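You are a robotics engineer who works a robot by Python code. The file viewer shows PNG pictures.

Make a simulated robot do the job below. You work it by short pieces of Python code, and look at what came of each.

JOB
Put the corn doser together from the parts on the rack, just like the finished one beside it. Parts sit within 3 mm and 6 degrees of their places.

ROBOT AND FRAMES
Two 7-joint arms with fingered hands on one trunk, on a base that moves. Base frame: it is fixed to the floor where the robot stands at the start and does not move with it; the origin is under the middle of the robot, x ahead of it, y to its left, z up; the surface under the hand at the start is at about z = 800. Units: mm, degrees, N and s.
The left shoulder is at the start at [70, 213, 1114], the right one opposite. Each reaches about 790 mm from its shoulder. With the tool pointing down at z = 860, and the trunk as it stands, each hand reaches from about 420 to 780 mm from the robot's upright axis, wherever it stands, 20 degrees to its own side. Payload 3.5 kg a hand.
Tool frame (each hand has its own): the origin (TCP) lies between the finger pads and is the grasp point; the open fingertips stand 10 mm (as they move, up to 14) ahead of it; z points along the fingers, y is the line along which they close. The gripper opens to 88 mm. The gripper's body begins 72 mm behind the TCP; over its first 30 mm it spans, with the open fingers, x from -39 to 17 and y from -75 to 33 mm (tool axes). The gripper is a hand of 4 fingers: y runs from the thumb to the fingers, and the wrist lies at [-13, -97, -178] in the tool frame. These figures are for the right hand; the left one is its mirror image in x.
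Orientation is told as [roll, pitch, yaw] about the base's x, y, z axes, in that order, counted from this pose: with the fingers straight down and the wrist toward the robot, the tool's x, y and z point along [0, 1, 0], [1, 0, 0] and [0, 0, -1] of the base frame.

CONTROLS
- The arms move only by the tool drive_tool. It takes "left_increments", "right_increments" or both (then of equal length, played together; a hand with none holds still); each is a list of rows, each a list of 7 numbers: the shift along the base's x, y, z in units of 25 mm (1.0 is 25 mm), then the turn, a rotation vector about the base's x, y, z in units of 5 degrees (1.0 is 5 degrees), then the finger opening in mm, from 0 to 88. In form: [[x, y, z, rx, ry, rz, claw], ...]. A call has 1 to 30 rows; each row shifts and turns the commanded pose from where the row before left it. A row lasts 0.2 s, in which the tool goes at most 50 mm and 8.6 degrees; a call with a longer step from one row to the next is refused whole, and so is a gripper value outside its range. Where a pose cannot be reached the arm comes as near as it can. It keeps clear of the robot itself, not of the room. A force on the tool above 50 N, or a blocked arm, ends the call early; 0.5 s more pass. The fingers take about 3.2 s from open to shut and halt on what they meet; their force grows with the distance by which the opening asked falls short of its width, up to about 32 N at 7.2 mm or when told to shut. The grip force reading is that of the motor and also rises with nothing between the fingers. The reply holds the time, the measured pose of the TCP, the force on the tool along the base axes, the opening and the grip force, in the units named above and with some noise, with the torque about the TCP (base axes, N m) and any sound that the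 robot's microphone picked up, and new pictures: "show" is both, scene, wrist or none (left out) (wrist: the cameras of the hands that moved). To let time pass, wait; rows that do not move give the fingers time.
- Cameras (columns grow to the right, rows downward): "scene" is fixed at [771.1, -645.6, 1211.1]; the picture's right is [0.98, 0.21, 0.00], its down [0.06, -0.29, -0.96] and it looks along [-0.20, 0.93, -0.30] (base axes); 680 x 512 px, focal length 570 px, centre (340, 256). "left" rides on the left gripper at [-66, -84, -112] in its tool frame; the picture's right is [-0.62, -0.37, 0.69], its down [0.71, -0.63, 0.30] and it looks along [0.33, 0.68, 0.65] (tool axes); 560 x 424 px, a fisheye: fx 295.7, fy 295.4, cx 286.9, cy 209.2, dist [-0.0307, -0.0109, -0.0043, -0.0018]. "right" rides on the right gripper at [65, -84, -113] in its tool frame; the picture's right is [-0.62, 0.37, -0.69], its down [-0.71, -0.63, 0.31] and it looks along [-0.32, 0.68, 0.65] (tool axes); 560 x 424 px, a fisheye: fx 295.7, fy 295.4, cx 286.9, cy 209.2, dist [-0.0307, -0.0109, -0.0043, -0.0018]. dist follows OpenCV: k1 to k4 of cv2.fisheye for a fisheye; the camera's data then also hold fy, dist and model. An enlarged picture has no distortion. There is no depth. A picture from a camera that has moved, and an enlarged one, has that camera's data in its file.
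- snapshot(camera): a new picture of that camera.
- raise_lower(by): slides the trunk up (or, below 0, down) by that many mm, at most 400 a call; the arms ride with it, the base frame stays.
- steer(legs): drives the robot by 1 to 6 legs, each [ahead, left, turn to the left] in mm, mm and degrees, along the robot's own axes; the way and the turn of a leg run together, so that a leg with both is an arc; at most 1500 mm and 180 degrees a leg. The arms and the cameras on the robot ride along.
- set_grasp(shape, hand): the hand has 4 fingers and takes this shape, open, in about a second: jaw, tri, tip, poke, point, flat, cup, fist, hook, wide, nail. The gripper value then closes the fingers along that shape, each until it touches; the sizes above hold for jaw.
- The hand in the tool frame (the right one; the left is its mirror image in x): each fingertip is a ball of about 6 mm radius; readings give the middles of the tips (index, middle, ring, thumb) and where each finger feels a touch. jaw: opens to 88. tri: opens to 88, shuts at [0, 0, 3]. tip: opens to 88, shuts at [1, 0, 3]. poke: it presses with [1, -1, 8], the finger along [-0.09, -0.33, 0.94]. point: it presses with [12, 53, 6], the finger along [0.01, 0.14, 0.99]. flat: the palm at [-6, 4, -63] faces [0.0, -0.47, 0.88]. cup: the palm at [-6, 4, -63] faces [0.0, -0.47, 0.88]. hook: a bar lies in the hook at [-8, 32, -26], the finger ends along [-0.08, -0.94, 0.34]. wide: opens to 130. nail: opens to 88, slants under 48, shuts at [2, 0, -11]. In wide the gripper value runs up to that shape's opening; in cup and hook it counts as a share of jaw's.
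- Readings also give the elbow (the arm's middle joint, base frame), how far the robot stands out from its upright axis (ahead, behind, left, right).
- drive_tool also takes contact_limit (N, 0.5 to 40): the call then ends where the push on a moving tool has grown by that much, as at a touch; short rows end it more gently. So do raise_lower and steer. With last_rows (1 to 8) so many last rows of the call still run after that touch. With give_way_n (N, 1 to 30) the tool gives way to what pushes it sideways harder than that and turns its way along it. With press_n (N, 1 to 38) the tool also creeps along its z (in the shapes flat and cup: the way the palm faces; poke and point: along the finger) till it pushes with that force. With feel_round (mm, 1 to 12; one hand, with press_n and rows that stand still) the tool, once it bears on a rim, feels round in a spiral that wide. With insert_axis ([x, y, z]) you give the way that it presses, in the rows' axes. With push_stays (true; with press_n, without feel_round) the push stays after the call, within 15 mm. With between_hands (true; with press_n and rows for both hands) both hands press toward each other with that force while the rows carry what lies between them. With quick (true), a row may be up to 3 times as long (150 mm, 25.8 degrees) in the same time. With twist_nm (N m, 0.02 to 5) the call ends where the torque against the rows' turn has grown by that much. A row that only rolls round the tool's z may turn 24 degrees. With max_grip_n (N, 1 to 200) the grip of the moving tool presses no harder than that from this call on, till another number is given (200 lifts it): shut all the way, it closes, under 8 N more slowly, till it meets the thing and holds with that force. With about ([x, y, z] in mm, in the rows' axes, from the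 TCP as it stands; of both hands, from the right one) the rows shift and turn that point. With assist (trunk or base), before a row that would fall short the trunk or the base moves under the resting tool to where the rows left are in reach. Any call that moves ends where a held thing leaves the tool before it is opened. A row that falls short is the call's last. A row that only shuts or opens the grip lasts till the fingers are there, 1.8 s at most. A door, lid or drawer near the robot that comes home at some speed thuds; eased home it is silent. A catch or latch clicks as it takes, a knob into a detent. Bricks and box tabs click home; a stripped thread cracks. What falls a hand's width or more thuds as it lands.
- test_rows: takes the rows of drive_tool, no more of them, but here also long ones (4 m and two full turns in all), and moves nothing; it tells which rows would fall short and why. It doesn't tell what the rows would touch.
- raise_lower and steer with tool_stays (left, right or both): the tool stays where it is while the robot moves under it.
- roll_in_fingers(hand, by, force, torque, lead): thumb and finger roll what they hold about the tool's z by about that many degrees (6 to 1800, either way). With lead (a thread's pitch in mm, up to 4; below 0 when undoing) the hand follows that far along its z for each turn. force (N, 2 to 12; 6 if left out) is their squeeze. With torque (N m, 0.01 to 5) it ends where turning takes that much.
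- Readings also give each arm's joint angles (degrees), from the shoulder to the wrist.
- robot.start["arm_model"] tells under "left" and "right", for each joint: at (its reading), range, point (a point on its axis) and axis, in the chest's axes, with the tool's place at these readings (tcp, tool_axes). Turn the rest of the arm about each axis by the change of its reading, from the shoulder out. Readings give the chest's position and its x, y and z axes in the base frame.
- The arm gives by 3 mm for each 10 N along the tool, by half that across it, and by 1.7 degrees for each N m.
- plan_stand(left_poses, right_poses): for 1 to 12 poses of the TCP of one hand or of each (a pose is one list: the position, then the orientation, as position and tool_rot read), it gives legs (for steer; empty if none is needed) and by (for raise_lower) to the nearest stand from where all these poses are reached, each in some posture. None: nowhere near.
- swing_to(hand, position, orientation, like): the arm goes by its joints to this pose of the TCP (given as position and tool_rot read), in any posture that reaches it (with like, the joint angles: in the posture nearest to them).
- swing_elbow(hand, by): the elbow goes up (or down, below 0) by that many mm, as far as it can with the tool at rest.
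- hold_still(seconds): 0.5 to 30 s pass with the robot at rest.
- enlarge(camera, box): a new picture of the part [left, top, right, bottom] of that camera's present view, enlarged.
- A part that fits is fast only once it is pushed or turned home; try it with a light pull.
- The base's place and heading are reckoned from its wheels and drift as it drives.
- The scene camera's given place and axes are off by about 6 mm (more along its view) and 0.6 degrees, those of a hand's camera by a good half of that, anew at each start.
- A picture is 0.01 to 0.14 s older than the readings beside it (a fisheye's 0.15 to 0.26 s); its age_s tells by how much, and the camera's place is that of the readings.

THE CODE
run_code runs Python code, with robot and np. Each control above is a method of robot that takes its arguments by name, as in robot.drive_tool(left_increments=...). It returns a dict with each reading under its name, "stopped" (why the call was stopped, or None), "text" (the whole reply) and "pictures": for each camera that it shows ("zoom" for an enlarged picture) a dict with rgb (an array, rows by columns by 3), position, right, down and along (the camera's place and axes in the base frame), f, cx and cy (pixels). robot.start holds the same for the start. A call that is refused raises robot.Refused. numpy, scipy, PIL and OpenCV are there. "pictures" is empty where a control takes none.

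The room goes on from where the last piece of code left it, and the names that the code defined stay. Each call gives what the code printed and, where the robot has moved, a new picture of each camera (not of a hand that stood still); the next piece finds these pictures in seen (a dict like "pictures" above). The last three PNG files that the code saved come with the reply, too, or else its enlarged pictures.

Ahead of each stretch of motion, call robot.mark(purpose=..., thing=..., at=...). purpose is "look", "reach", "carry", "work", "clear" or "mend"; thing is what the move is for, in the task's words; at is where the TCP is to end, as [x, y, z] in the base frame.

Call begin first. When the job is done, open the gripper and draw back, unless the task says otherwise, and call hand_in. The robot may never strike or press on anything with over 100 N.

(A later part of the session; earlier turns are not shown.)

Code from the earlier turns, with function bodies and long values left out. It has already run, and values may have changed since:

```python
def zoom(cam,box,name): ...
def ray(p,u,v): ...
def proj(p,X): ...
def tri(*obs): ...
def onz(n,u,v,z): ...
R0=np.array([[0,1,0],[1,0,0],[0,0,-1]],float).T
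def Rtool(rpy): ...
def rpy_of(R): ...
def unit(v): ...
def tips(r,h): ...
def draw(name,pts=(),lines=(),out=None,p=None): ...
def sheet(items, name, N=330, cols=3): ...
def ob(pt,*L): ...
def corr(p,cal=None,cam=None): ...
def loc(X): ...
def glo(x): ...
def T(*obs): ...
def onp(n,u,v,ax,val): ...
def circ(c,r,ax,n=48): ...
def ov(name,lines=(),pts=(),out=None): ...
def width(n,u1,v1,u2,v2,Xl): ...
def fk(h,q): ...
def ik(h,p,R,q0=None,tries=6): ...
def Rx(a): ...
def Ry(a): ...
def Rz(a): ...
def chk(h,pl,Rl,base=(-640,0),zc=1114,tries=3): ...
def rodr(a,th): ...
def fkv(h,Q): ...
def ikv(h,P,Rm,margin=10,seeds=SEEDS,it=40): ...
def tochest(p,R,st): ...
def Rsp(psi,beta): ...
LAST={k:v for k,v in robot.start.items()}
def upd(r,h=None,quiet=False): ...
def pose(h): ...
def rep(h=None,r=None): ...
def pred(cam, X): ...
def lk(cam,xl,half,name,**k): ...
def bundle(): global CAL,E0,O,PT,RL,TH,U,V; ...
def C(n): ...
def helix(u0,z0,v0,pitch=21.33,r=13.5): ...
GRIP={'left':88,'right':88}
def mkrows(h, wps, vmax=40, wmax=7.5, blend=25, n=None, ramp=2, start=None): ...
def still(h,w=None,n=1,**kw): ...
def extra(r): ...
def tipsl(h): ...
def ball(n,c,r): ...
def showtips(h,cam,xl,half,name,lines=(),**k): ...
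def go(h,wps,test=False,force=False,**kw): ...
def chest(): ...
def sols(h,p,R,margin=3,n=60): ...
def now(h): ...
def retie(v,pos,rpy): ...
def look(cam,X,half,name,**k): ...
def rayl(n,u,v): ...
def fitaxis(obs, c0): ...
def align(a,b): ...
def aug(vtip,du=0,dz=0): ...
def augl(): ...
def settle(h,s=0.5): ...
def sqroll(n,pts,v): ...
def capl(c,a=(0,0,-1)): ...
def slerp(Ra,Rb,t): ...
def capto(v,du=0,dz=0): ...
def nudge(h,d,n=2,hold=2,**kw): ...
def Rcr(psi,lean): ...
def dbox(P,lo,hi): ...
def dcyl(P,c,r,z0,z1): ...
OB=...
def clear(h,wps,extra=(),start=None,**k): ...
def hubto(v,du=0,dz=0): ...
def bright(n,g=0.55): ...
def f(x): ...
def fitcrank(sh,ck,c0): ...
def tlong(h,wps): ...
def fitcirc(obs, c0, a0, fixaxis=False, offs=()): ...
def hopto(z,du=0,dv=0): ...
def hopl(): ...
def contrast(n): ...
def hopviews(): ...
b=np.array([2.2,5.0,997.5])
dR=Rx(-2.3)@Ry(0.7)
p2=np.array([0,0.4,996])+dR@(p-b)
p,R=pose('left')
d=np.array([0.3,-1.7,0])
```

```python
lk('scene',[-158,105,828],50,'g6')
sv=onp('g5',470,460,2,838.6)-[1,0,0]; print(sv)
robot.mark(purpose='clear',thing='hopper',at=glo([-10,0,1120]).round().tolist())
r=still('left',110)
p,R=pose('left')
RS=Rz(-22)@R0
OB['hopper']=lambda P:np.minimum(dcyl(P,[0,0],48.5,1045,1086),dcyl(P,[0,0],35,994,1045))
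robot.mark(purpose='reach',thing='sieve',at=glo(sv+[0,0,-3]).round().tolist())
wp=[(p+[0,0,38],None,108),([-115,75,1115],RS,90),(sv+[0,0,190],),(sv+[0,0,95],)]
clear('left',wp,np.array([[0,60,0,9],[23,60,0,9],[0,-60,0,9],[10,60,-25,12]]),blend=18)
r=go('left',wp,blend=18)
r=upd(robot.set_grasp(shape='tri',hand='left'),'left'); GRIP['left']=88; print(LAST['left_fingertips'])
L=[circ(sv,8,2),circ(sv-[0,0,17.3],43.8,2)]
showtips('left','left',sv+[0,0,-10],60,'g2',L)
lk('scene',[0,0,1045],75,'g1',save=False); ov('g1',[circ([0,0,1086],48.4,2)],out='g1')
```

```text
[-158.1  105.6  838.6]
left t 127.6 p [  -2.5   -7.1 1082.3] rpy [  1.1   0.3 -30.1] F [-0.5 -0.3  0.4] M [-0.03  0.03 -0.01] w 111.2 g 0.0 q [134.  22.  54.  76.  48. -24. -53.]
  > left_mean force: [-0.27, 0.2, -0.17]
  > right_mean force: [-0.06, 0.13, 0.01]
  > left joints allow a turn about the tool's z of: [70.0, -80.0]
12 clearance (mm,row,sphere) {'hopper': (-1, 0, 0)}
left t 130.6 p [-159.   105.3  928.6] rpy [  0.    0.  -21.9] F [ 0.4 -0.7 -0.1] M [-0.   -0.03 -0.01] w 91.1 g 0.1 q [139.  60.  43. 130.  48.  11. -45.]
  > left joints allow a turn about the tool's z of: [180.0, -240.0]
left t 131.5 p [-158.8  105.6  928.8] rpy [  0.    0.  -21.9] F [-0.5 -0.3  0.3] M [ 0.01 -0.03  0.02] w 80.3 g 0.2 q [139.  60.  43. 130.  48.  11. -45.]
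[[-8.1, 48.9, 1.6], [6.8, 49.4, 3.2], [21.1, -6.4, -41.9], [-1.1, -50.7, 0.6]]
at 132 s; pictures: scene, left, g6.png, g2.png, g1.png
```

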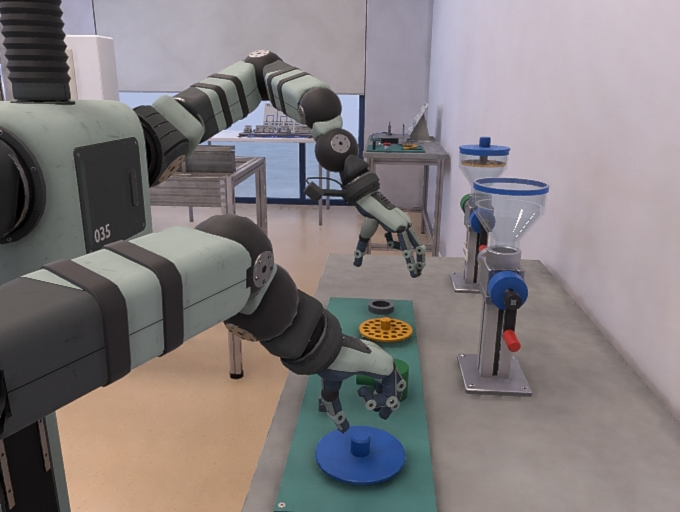

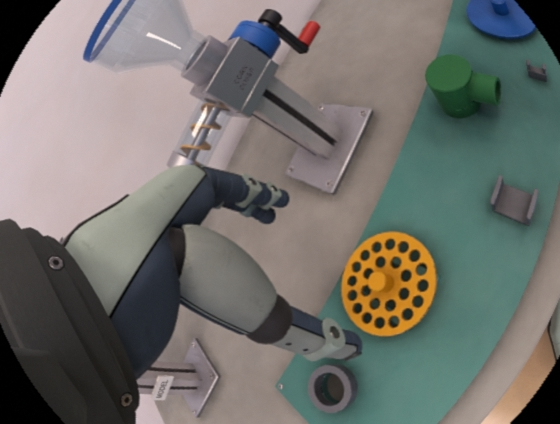

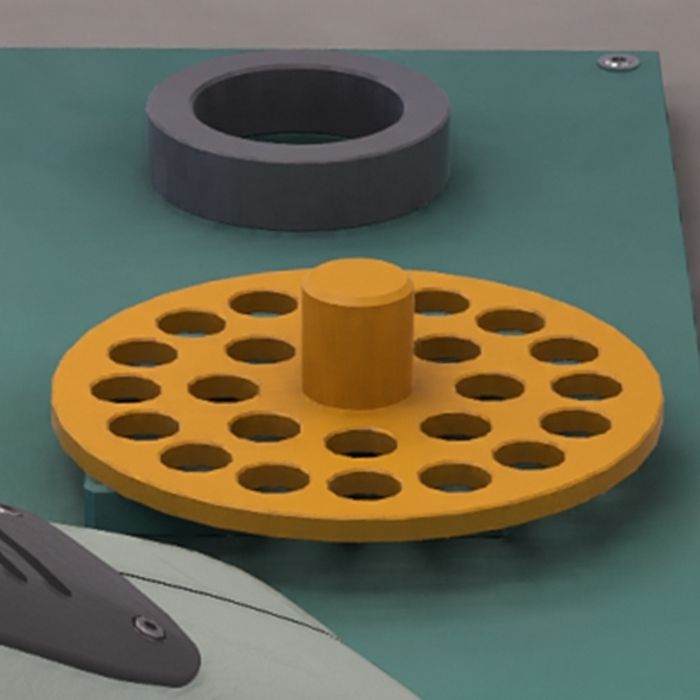

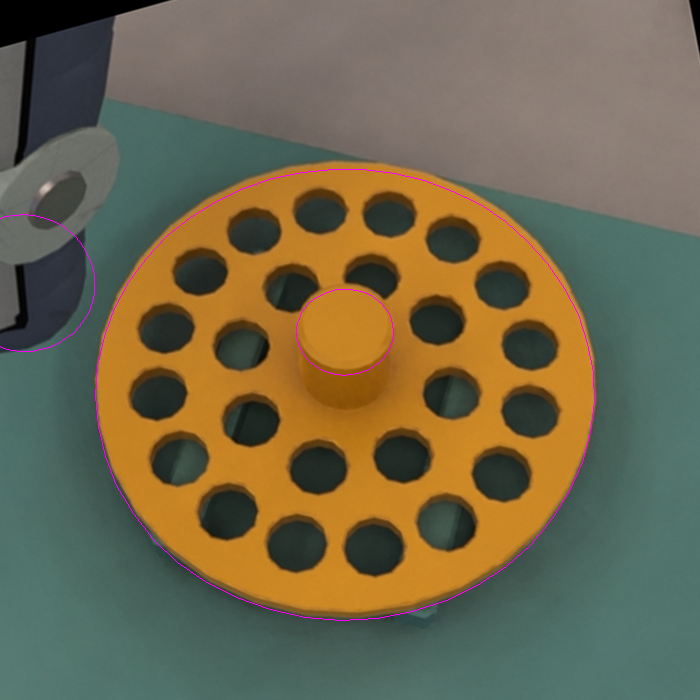

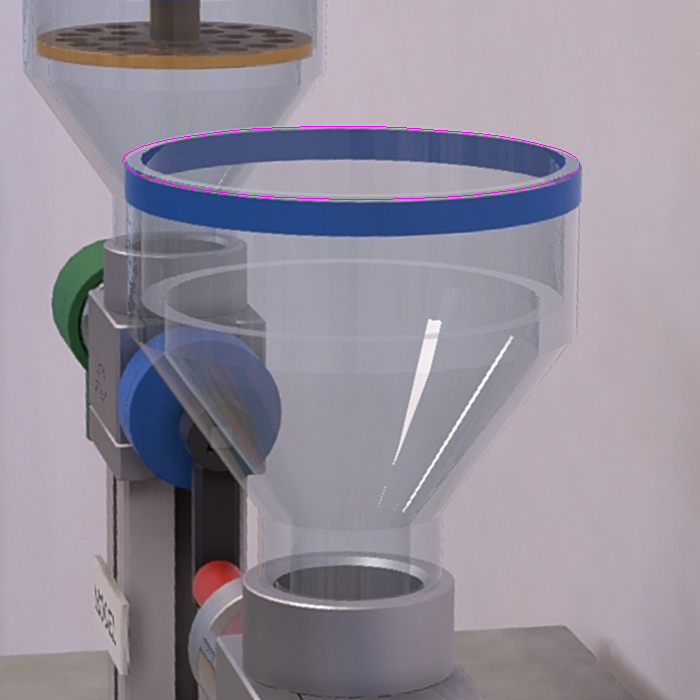

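```python
sv,res=T(('g6',357,279),('g2',346,326)); print(sv,res); sv=np.r_[sv[:2],838.6]
H=np.array([onp('g2',u,v,2,821.5) for u,v in [(437,320),(451,392),(402,455),(318,466),(251,419),(241,345)]])-sv
ang=np.degrees(np.arctan2(H[:,1],H[:,0])); print(ang%45,np.hypot(H[:,0],H[:,1]))
Hm=np.array([onp('mod_l',u,v,2,1058.5) for u,v in [(311,168),(326,185),(354,199),(357,173)]])-[30.2,401.1,0]
print(np.degrees(np.arctan2(Hm[:,1],Hm[:,0])),np.hypot(Hm[:,0],Hm[:,1]))
ps=np.r_[sv[:2],832]-RS@[-0.5,1.3,3.2]
r=go('left',[(ps+[0,0,45],RS,36),(ps+[0,0,12],RS,28)],vmax=14,hold=3)
L=[circ(sv,8,2),circ(sv-[0,0,17.3],43.8,2)]
print(LAST['left_fingertips'])
showtips('left','left',sv+[0,0,0],35,'g2',L); showtips('left','scene',sv+[0,0,0],50,'g1',L)
```

```text
[-157.1  105.7  838.7] [0.0, 0.0]
[2.946 3.349 1.749 0.924 0.    0.295] [19.259 18.832 18.535 18.602 18.95  19.4  ]
[ 157.472  179.49  -157.949  179.149] [33.669 33.701 34.094 20.202]
left t 136.3 p [-158.3  106.5  847.4] rpy [  0.    0.  -21.9] F [-0.1  0.  -0.4] M [ 0.02 -0.    0.  ] w 27.7 g 0.0 q [124.  60.  40. 127.  35.  23. -54.]
  > left_mean force: [0.0, -0.08, -0.01]
  > right_mean force: [-0.25, 0.4, 0.08]
  > left joints allow a turn about the tool's z of: [180.0, -250.0]
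[[-6.6, 19.7, 2.8], [6.3, 19.3, 2.3], [20.9, -6.2, -46.5], [-0.2, -20.7, 2.1]]
at 136 s; pictures: scene, left, g2.png, g1.png
```

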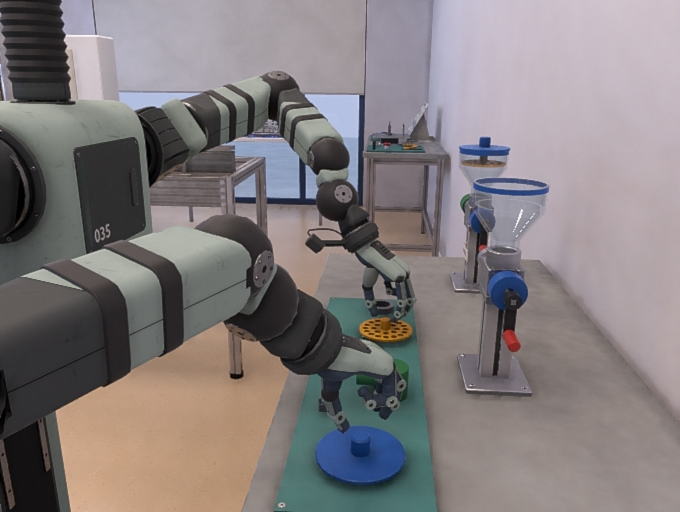

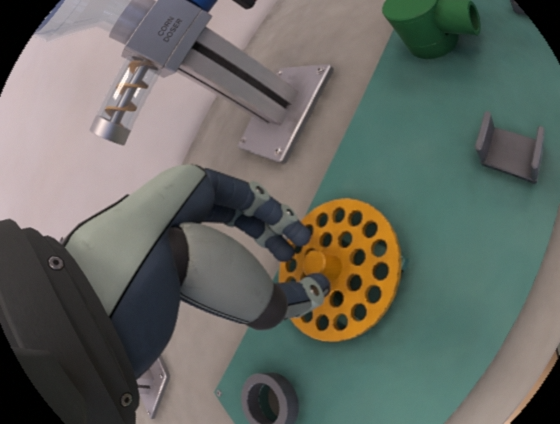

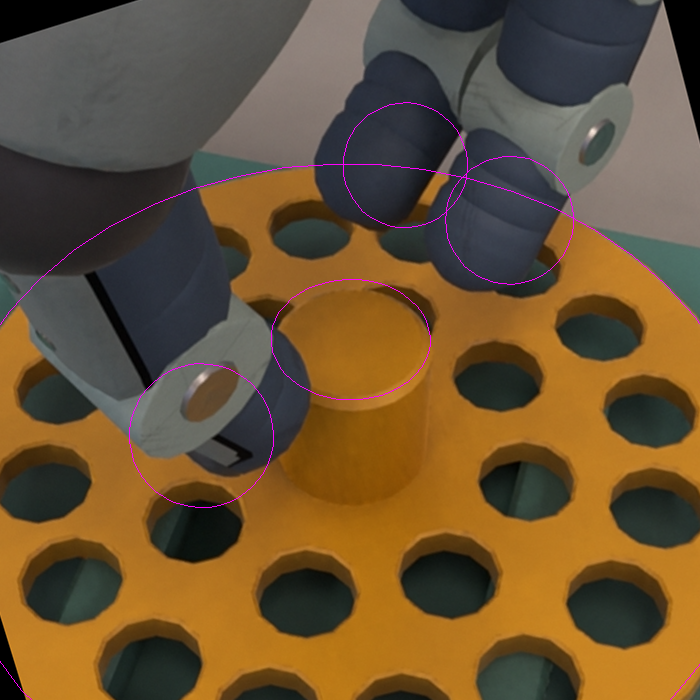

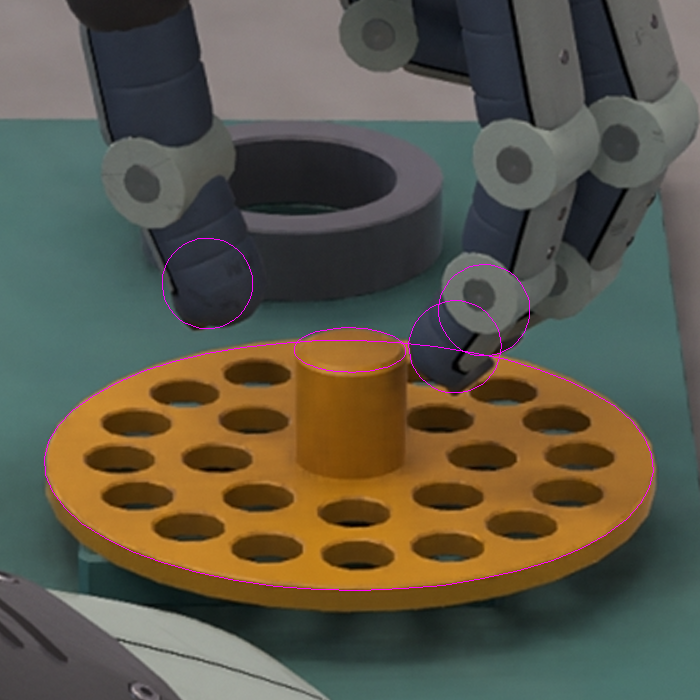

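```python
r=go('left',[(ps,RS,28)],vmax=6,ramp=1,hold=1)
r=still('left',0,n=3,max_grip_n=7.5)
settle('left')
print(LAST['left_fingertips'])
showtips('left','left',sv+[0,0,-10],55,'g2',L); showtips('left','scene',sv+[0,0,0],50,'g1',L)
```

```text
left t 137.4 p [-156.5  107.9  835.2] rpy [  0.    0.  -21.9] F [-0.5 -0.5 -0.1] M [-0.01 -0.03  0.  ] w 27.9 g 0.1 q [122.  60.  39. 126.  33.  24. -55.]
  > left joints allow a turn about the tool's z of: [180.0, -250.0]
left t 139.5 p [-156.5  107.8  835.6] rpy [  0.    0.  -21.9] F [-0.4  0.1  0.9] M [-0.   -0.02  0.02] w 8.6 g 6.3 q [122.  60.  39. 126.  33.  24. -55.]
  > left_mean force: [0.09, -0.06, 0.21]
  > left_touch: [[-6.1, 5.8, 3.5], [3.9, 4.1, 3.1], -, [-0.7, -8.8, 1.9]]
  > right_mean force: [-0.07, 0.08, -0.09]
  > left joints allow a turn about the tool's z of: [180.0, -250.0]
left t 140.0 p [-156.4  107.8  835.7] rpy [  0.    0.  -21.9] F [ 0.1 -0.2 -0.4] M [-0.   -0.02  0.  ] w 7.9 g 6.8 q [122.  60.  39. 126.  33.  24. -55.]
  > left_mean force: [-0.2, 0.39, 0.38]
  > left_touch: [[-5.7, 5.4, 3.0], [4.3, 4.2, 3.3], -, [-0.9, -8.4, 2.3]]
  > right_mean force: [0.06, 0.4, 0.09]
[[-7.7, 9.8, 2.7], [6.8, 6.9, 3.5], [21.5, -4.6, -54.7], [0.2, -13.5, 2.5]]
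at 140 s; pictures: scene, left, g2.png, g1.png
```

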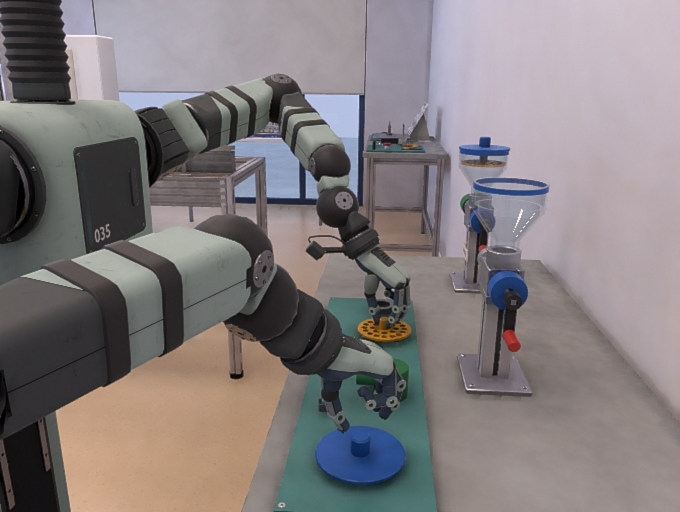

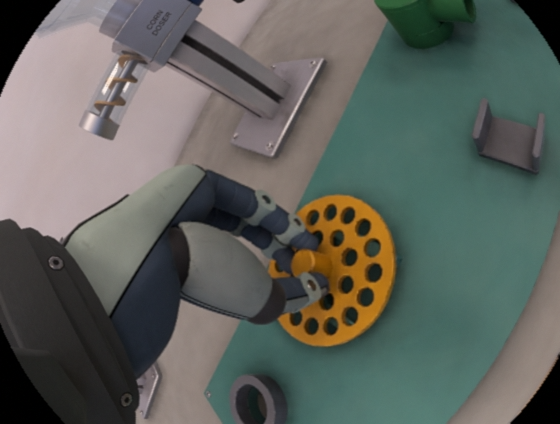

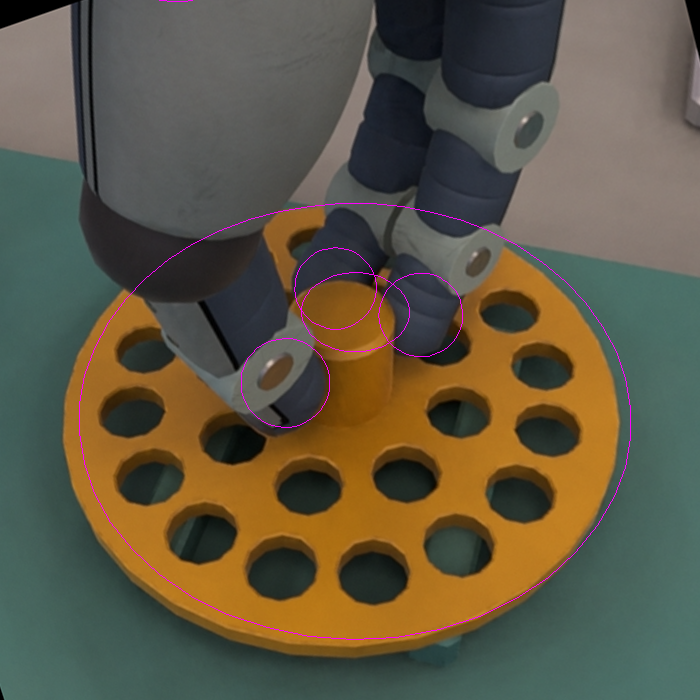

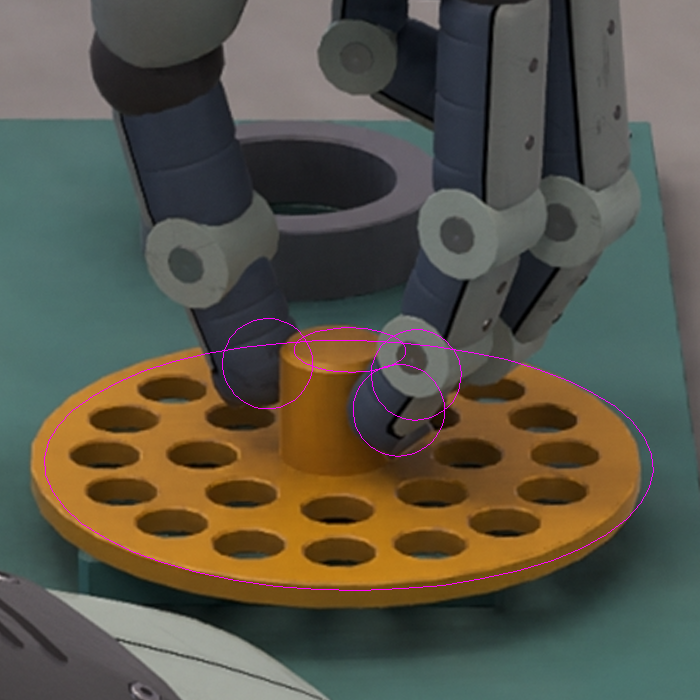

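```python
p,R=pose('left'); s_t=R.T@(np.array([-159.1,107,821.4])-p); sa_t=R.T@[0,0,1]
RS2=Rz(-3)@R
def svto(u,v,z): return np.array([u,v,z])-RS2@s_t
robot.mark(purpose='carry',thing='sieve',at=glo(svto(0,0,1060)).round().tolist())
wp=[(p+[0,0,40],),(svto(-125,84,1095),RS2),(svto(-75,50,1124),),(svto(-5,3,1118),),(svto(0,0,1097),)]
ex=np.array([[40*np.cos(t),40*np.sin(t),16,4] for t in np.linspace(0,6.28,16)])
o=clear('left',wp,ex,vmax=32,blend=15)
if o['hopper'][0]>2:
    r=go('left',wp,vmax=32,blend=15,hold=4)
    def svl():
        p,R=pose('left'); return [circ(p+R@s_t,43.8,R@sa_t),circ([0.4,0,1085.7],48.4,2),circ([0.4,0,1085.7],45,2)]
    for cam,n,x,hf in [('scene','g1',[0,0,1090],55),('left','g2',[0,0,1088],62)]:
        lk(cam,x,hf,n,save=False); ov(n,svl(),out=n)
```

```text
17 clearance (mm,row,sphere) {'table': (16, 0, 13), 'hopper': (5, 16, 13), 'sieve': (0, 0, 2)}
left t 144.4 p [   3.1   -0.3 1110.8] rpy [  0.1  -0.1 -25. ] F [-0.3  0.5 -0.9] M [0.01 0.01 0.01] w 8.0 g 7.7 q [136.  20.  53.  71.  50. -27. -50.]
  > left_mean force: [0.01, 0.25, -0.2]
  > left_touch: [[-4.7, 6.0, 4.1], [5.0, 3.6, 2.8], -, [-1.2, -9.0, 2.8]]
  > right_mean force: [0.08, -0.22, -0.11]
  > left joints allow a turn about the tool's z of: [60.0, -60.0]
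at 144 s; pictures: scene, left, g1.png, g2.png
```

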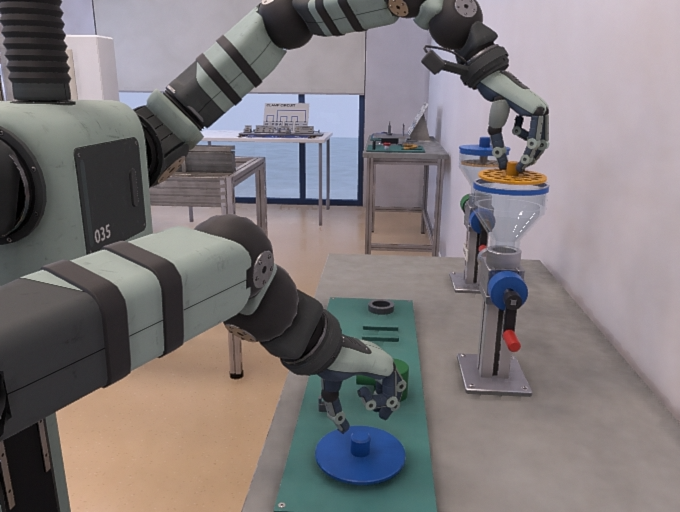

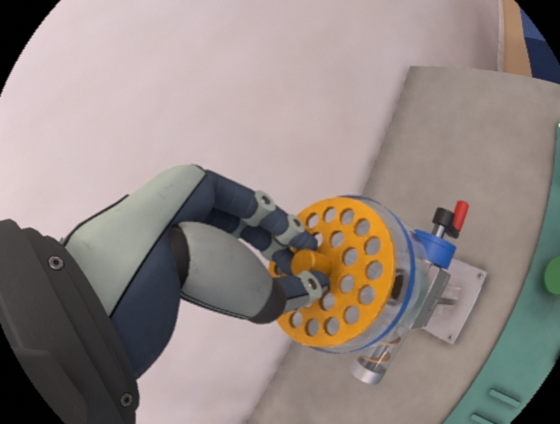

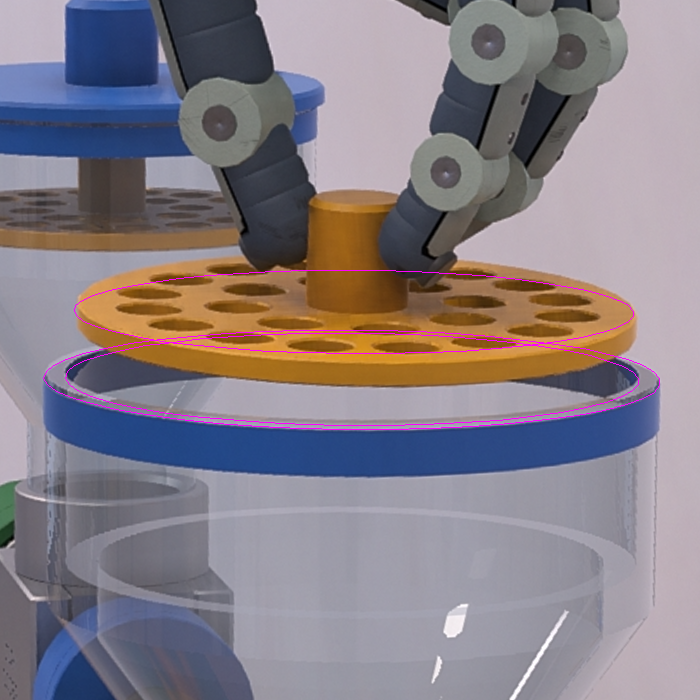

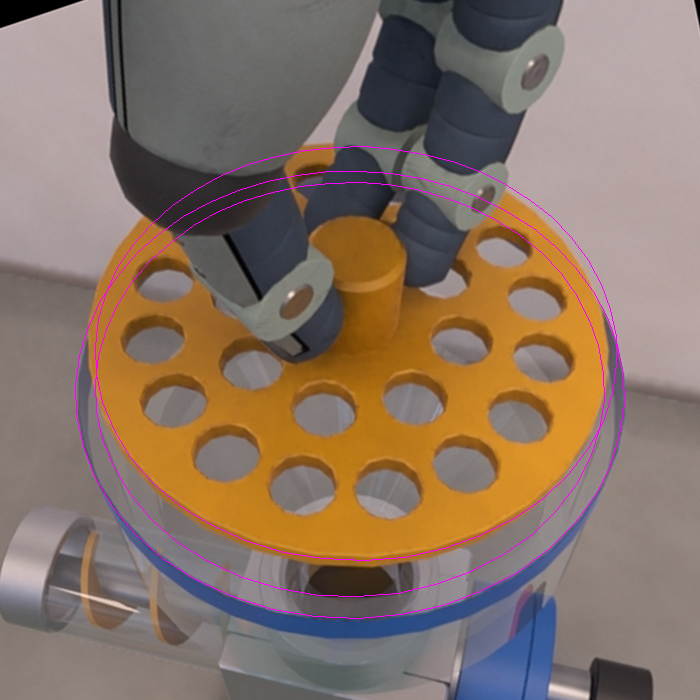

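```python
cs_,as_=fitcirc([('g1',78,304,43.8,0),('g1',637,313,43.8,0),('g1',357,360,43.8,0),('g1',480,261,43.8,0),('g1',200,263,43.8,0),('g1',357,386,43.8,-4),('g2',88,343,43.8,0),('g2',610,352,43.8,0),('g2',350,552,43.8,0),('g2',350,567,43.8,-4),('g2',315,144,43.8,0)],[0,0,1097],[0,0,1])
ch_,ah_=fitcirc([('g1',44,377,48.4,0),('g1',660,381,48.4,0),('g1',352,430,48.4,0),('g2',76,400,48.4,0),('g2',626,400,48.4,0),('g2',350,617,48.4,0)],[0,0,1086],[0,0,1],fixaxis=True)
p,R=pose('left'); dR=align(as_,[0,0,1]); p2=np.r_[ch_[:2],1092]+dR@(p-cs_); print(p2-p)
r=go('left',[(p2,dR@R),(p2+[0,0,-36],)],vmax=3,wmax=1.5,blend=0,ramp=0,contact_limit=3)
settle('left')
for cam,n,x,hf in [('scene','g1',[0,0,1075],55),('left','g2',[0,0,1075],62)]:
    lk(cam,x,hf,n,save=False); ov(n,[circ([0.3,0,1060.6],43.8,2)],out=n)
```

```text
centre [   1.    -0.1 1097.1] axis [ 0.004 -0.042  0.999] res [ 0.1 -0.1 -0.  -0.5  0.2  0.  -0.1  0.   0.3 -0.2  0.5]
centre [   0.4   -0.1 1085.7] axis [ 0. -0.  1.] res [-0.   0.1 -0.1 -0.1 -0.1  0.2]
[-0.636  0.562 -5.101]
left t 148.1 p [   2.    -0.3 1074.9] rpy [ -1.9  -1.2 -25.1] F [0.5 0.4 1.2] M [-0.01  0.    0.03] w 8.5 g 7.3 q [133.  25.  55.  78.  47. -21. -48.]
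STOPPED stopped in row 14 (left hand): the force on the tool changed by as much as was asked; the commanded pose now lies on the row's line, as far along as the tool got
  > left_touch: [[-5.7, 6.0, 4.4], [5.4, 3.9, 3.3], -, [-1.6, -9.2, 1.9]]
  > left joints allow a turn about the tool's z of: [70.0, -70.0]
  > stopped in row 14 (left hand): the force on the tool changed by as much as was asked; the commanded pose now lies on the row's line, as far along as the tool got
left t 148.6 p [   1.4   -0.2 1075.4] rpy [ -1.9  -1.2 -25.1] F [ 1.2 -1.1  1.3] M [-0.01 -0.02 -0.02] w 7.2 g 4.7 q [133.  25.  55.  78.  47. -20. -48.]
  > left_mean force: [0.53, -0.03, 1.04]
  > left_touch: [[-5.7, 5.9, 4.2], [5.4, 3.9, 4.4], -, [-0.7, -9.2, 3.2]]
  > right_mean force: [0.34, -0.06, 0.26]
at 149 s; pictures: scene, left, g1.png, g2.png
```

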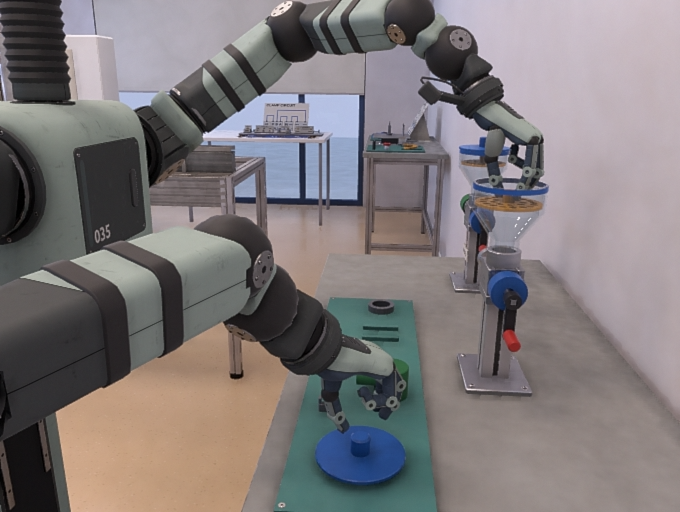

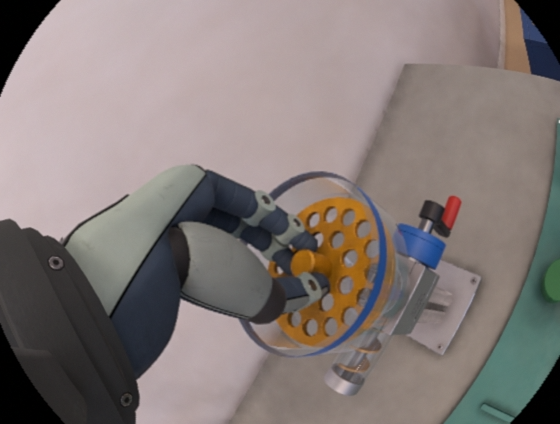

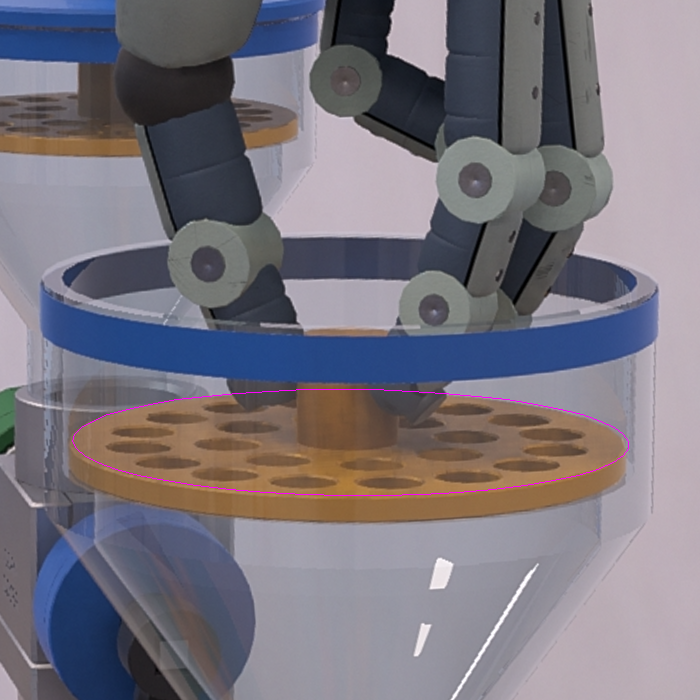

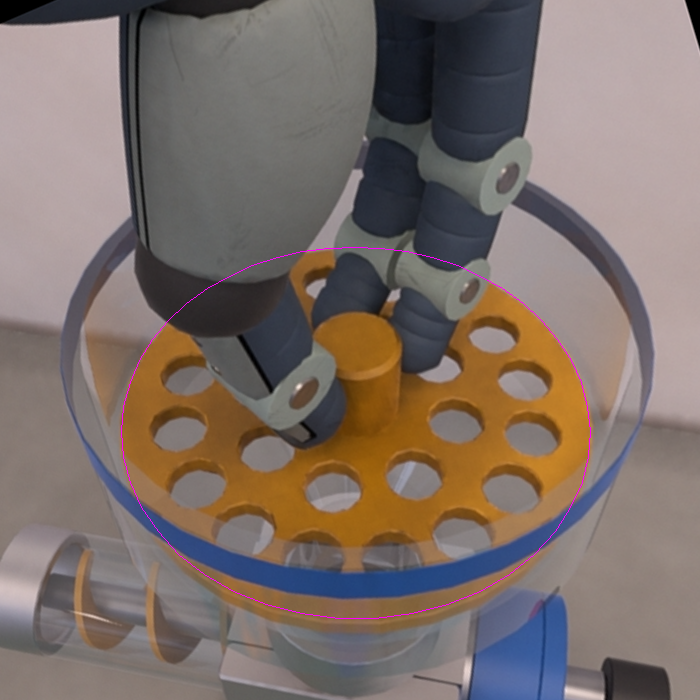

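```python
H=np.array([onp('g2',u,v,2,1060.6) for u,v in [(456,421),(414,475),(333,486),(179,427),(533,431),(511,488),(198,484)]])
print(np.degrees(np.arctan2(H[:,1],H[:,0])))
robot.mark(purpose='clear',thing='sieve',at=glo([0,0,1120]).round().tolist())
r=still('left',24)
p,R=pose('left')
robot.mark(purpose='reach',thing='spout',at=glo([-150,-81,843]).round().tolist())
wp=[(p+[0,0,48],None,24),([-115,40,1120],Rz(-12)@R0,45),([-165,55,1010],Rz(0)@R0,60)]
o=clear('left',wp,blend=20)
r=go('left',wp,blend=20)
lk('right',[-184.6,-223.6,828],60,'g2',save=False); ov('g2',[circ([-184.6,-223.6,820],50.3,2),circ([-184.6,-223.6,838.5],9,2)],out='g2')
showtips('right','scene',[-184.6,-223.6,838],60,'g1',[circ([-184.6,-223.6,820],50.3,2),circ([-184.6,-223.6,838.5],9,2)])
rep('right')
```

```text
[ -92.684 -137.075  179.109  111.385  -90.686 -114.259  134.757]
left t 150.3 p [   1.2    0.7 1074. ] rpy [ -1.9  -1.2 -25.1] F [ 0.1 -0.8 -0.9] M [-0.01  0.03  0.  ] w 22.0 g 0.1 q [133.  25.  55.  78.  47. -20. -48.]
  > left_mean force: [0.1, -0.08, 0.61]
  > right_mean force: [0.07, 0.07, 0.13]
  > left joints allow a turn about the tool's z of: [70.0, -70.0]
10 clearance (mm,row,sphere) {'hopper': (-8, 0, 2)}
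left t 152.8 p [-164.6   54.9 1010.8] rpy [-0.1  0.1  0.2] F [-0.3  0.8 -0.1] M [ 0.01  0.04 -0.02] w 58.3 g 0.0 q [147.  38.  55. 131.  66.   2.   1.]
  > left joints allow a turn about the tool's z of: [210.0, -110.0]
right t 152.8 p [-184.8 -224.1  865.9] rpy [ 2.5 -8.  32.2] F [-0.3  0.5  0.2] M [-0.02 -0.01 -0.01] w 34.1 g 0.0 q [ 75.  55. 102. 128.  53.  29. -66.]
at 153 s; pictures: scene, left, g2.png, g1.png
```

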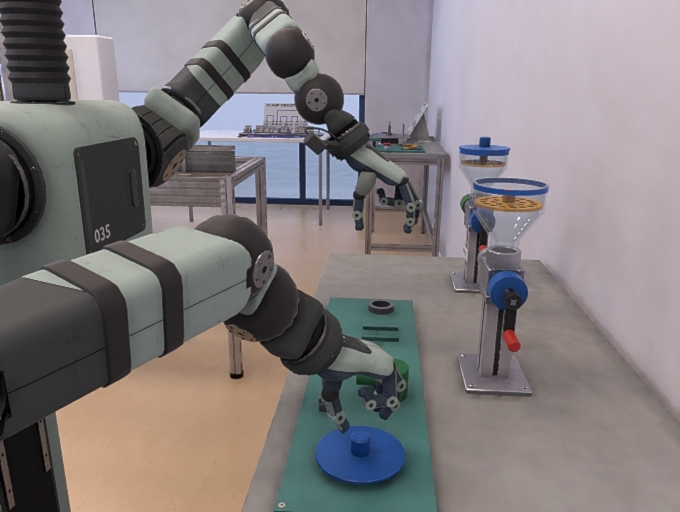

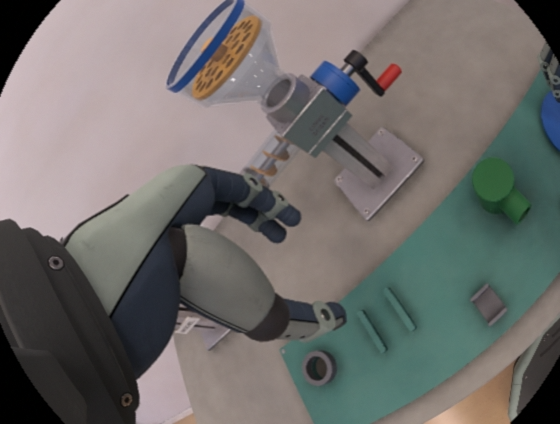

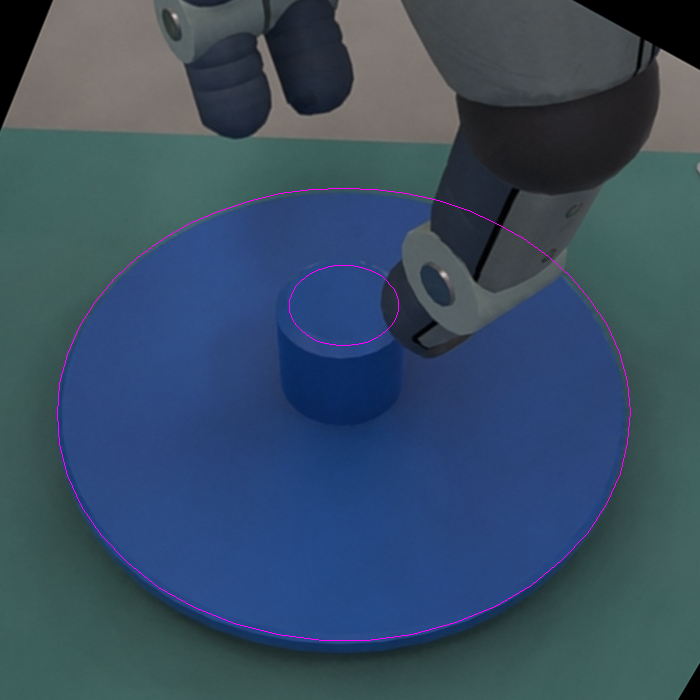

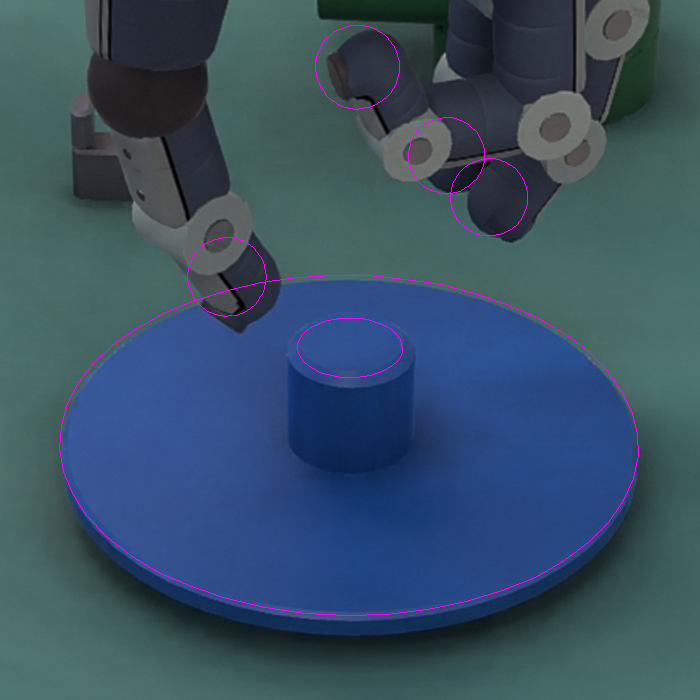

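```python
RLID=Rz(32)@Ry(-6)@R0@Ry(3)
pl=np.array([-184.6,-223.6,832])-RLID@[0,1.3,3.0]+[-1.5,0.3,1.5]
ok=tlong('right',[(pl,RLID),([-170,-200,1000],),([-70,-85,1132],Rz(5)@RLID),([0,0,1126],),([0,0,1100],)])
if ok:
    robot.mark(purpose='reach',thing='lid',at=glo(pl).round().tolist())
    r=go('right',[(pl+[0,0,15],RLID,33),(pl,)],vmax=8,ramp=1,blend=2,hold=2)
    r=still('right',0,n=3,max_grip_n=7.5)
    settle('right')
    print(LAST['right_fingertips'])
    L=[circ([-184.6,-223.6,820],50.3,2),circ([-184.6,-223.6,838.5],9,2)]
    showtips('right','right',[-184.6,-223.6,826],60,'g2',L); showtips('right','scene',[-184.6,-223.6,830],60,'g1',L)
```

```text
every row is in reach
right t 154.2 p [-187.4 -223.3  836.1] rpy [ 3.  -6.2 32.1] F [-0.2  0.  -0.1] M [-0.   -0.03  0.04] w 33.6 g 0.1 q [ 72.  55.  99. 126.  49.  30. -70.]
  > left_mean force: [0.16, -0.54, -0.14]
  > right_mean force: [0.07, -0.1, -0.21]
  > right joints allow a turn about the tool's z of: [20.0, -100.0]
right t 156.2 p [-187.4 -223.2  836.2] rpy [ 3.  -6.2 32.1] F [ 0.1 -0.4  0.2] M [ 0.05  0.02 -0.02] w 16.4 g 5.3 q [ 72.  55.  99. 126.  49.  30. -70.]
  > left_mean force: [-0.04, 0.01, 0.0]
  > right_mean force: [0.06, -0.17, -0.1]
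  > right_touch: [[4.8, 10.3, 2.5], [-4.8, 10.0, 3.0], -, [0.0, -10.2, 3.2]]
  > right joints allow a turn about the tool's z of: [20.0, -100.0]
right t 156.7 p [-187.4 -223.3  836.2] rpy [ 3.  -6.2 32.1] F [-0.5 -0.4 -0.1] M [0.03 0.02 0.01] w 16.4 g 4.6 q [ 72.  55.  99. 126.  49.  30. -70.]
  > left_mean force: [-0.16, -0.3, 0.06]
  > right_mean force: [0.08, 0.22, -0.17]
  > right_touch: [[5.2, 10.7, 3.3], [-4.9, 9.6, 3.3], -, [0.2, -10.2, 3.0]]
[[7.2, 14.8, 2.9], [-7.1, 12.3, 3.5], [-21.5, -4.9, -53.2], [0.5, -14.7, 1.6]]
at 157 s; pictures: scene, right, g2.png, g1.png
```

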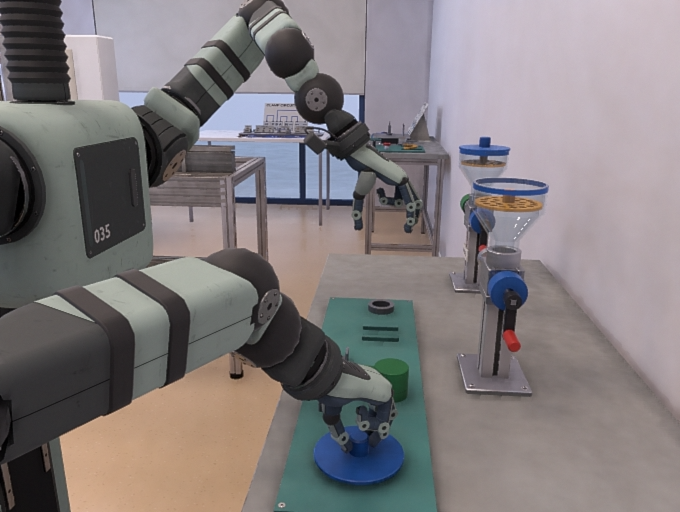

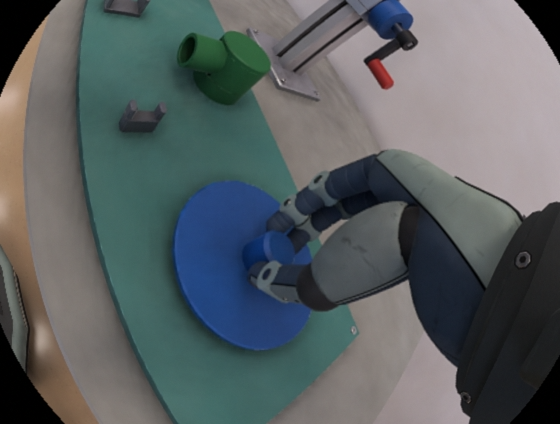

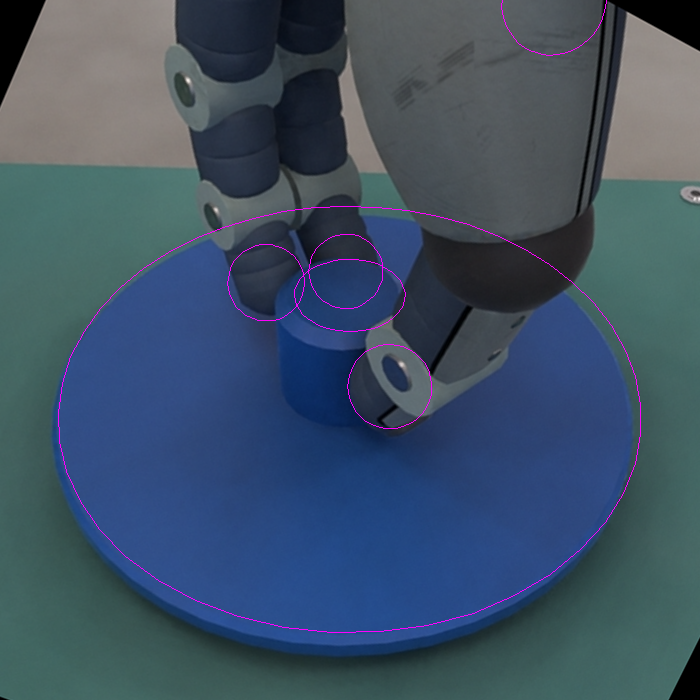

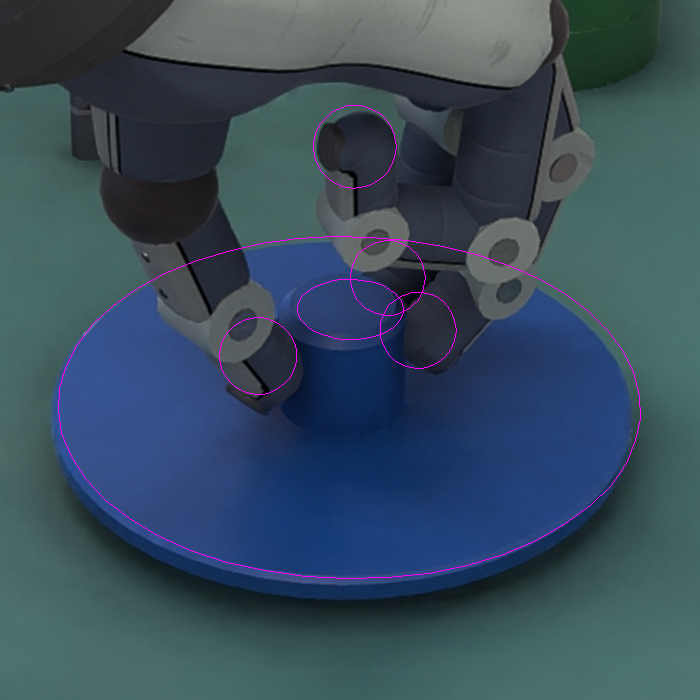

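```python
p,R=pose('right'); l_t=R.T@(np.array([-186.5,-223.3,821])-p); la_t=R.T@[0,0,1]
RL2=Rz(5)@R
def lidto(u,v,z): return np.array([u,v,z])-RL2@l_t
wp=[(p+[0,0,40],),(lidto(-140,-168,1070),),(lidto(-70,-84,1122),RL2),(lidto(-5,-6,1118),),(lidto(0.4,0,1105),)]
ex=np.array([np.r_[l_t+R.T@[46*np.cos(t),46*np.sin(t),-6],5] for t in np.linspace(0,6.28,16)])
o=clear('right',wp,ex,vmax=32,blend=15)
if o['hopper'][0]>2:
    robot.mark(purpose='carry',thing='lid',at=glo(lidto(0,0,1090)).round().tolist())
    r=go('right',wp,vmax=32,blend=15,hold=4,max_grip_n=10)
    def lidl():
        p,R=pose('right'); c=p+R@l_t; a=R@la_t; return [circ(c,50.3,a),circ([0.4,0,1085.7],48.4,2)]
    for cam,n,x,hf in [('scene','g1',[0,0,1095],58),('right','g2',[0,0,1095],66),('left','g3',[0,0,1095],58)]:
        lk(cam,x,hf,n,save=False); ov(n,lidl(),out=n)
```

```text
18 clearance (mm,row,sphere) {'table': (10, 0, 13), 'hopper': (7, 17, 13), 'lid': (2, 0, 1)}
right t 162.0 p [  -0.3   -0.7 1121. ] rpy [ 2.9 -5.8 36.7] F [ 0.5  0.6 -1. ] M [ 0.01 -0.02  0.  ] w 15.0 g 9.6 q [122. -18.  66.  26.  52. -38. -61.]
  > left_mean force: [0.01, 0.09, 0.14]
  > right_mean force: [-0.02, -0.19, -0.78]
  > right_touch: [[5.3, 10.8, 2.3], [-6.8, 9.4, 3.3], -, [-0.5, -10.1, 2.4]]
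  > right joints allow a turn about the tool's z of: [0.0, -20.0]
at 162 s; pictures: scene, right, g1.png, g2.png, g3.png
```

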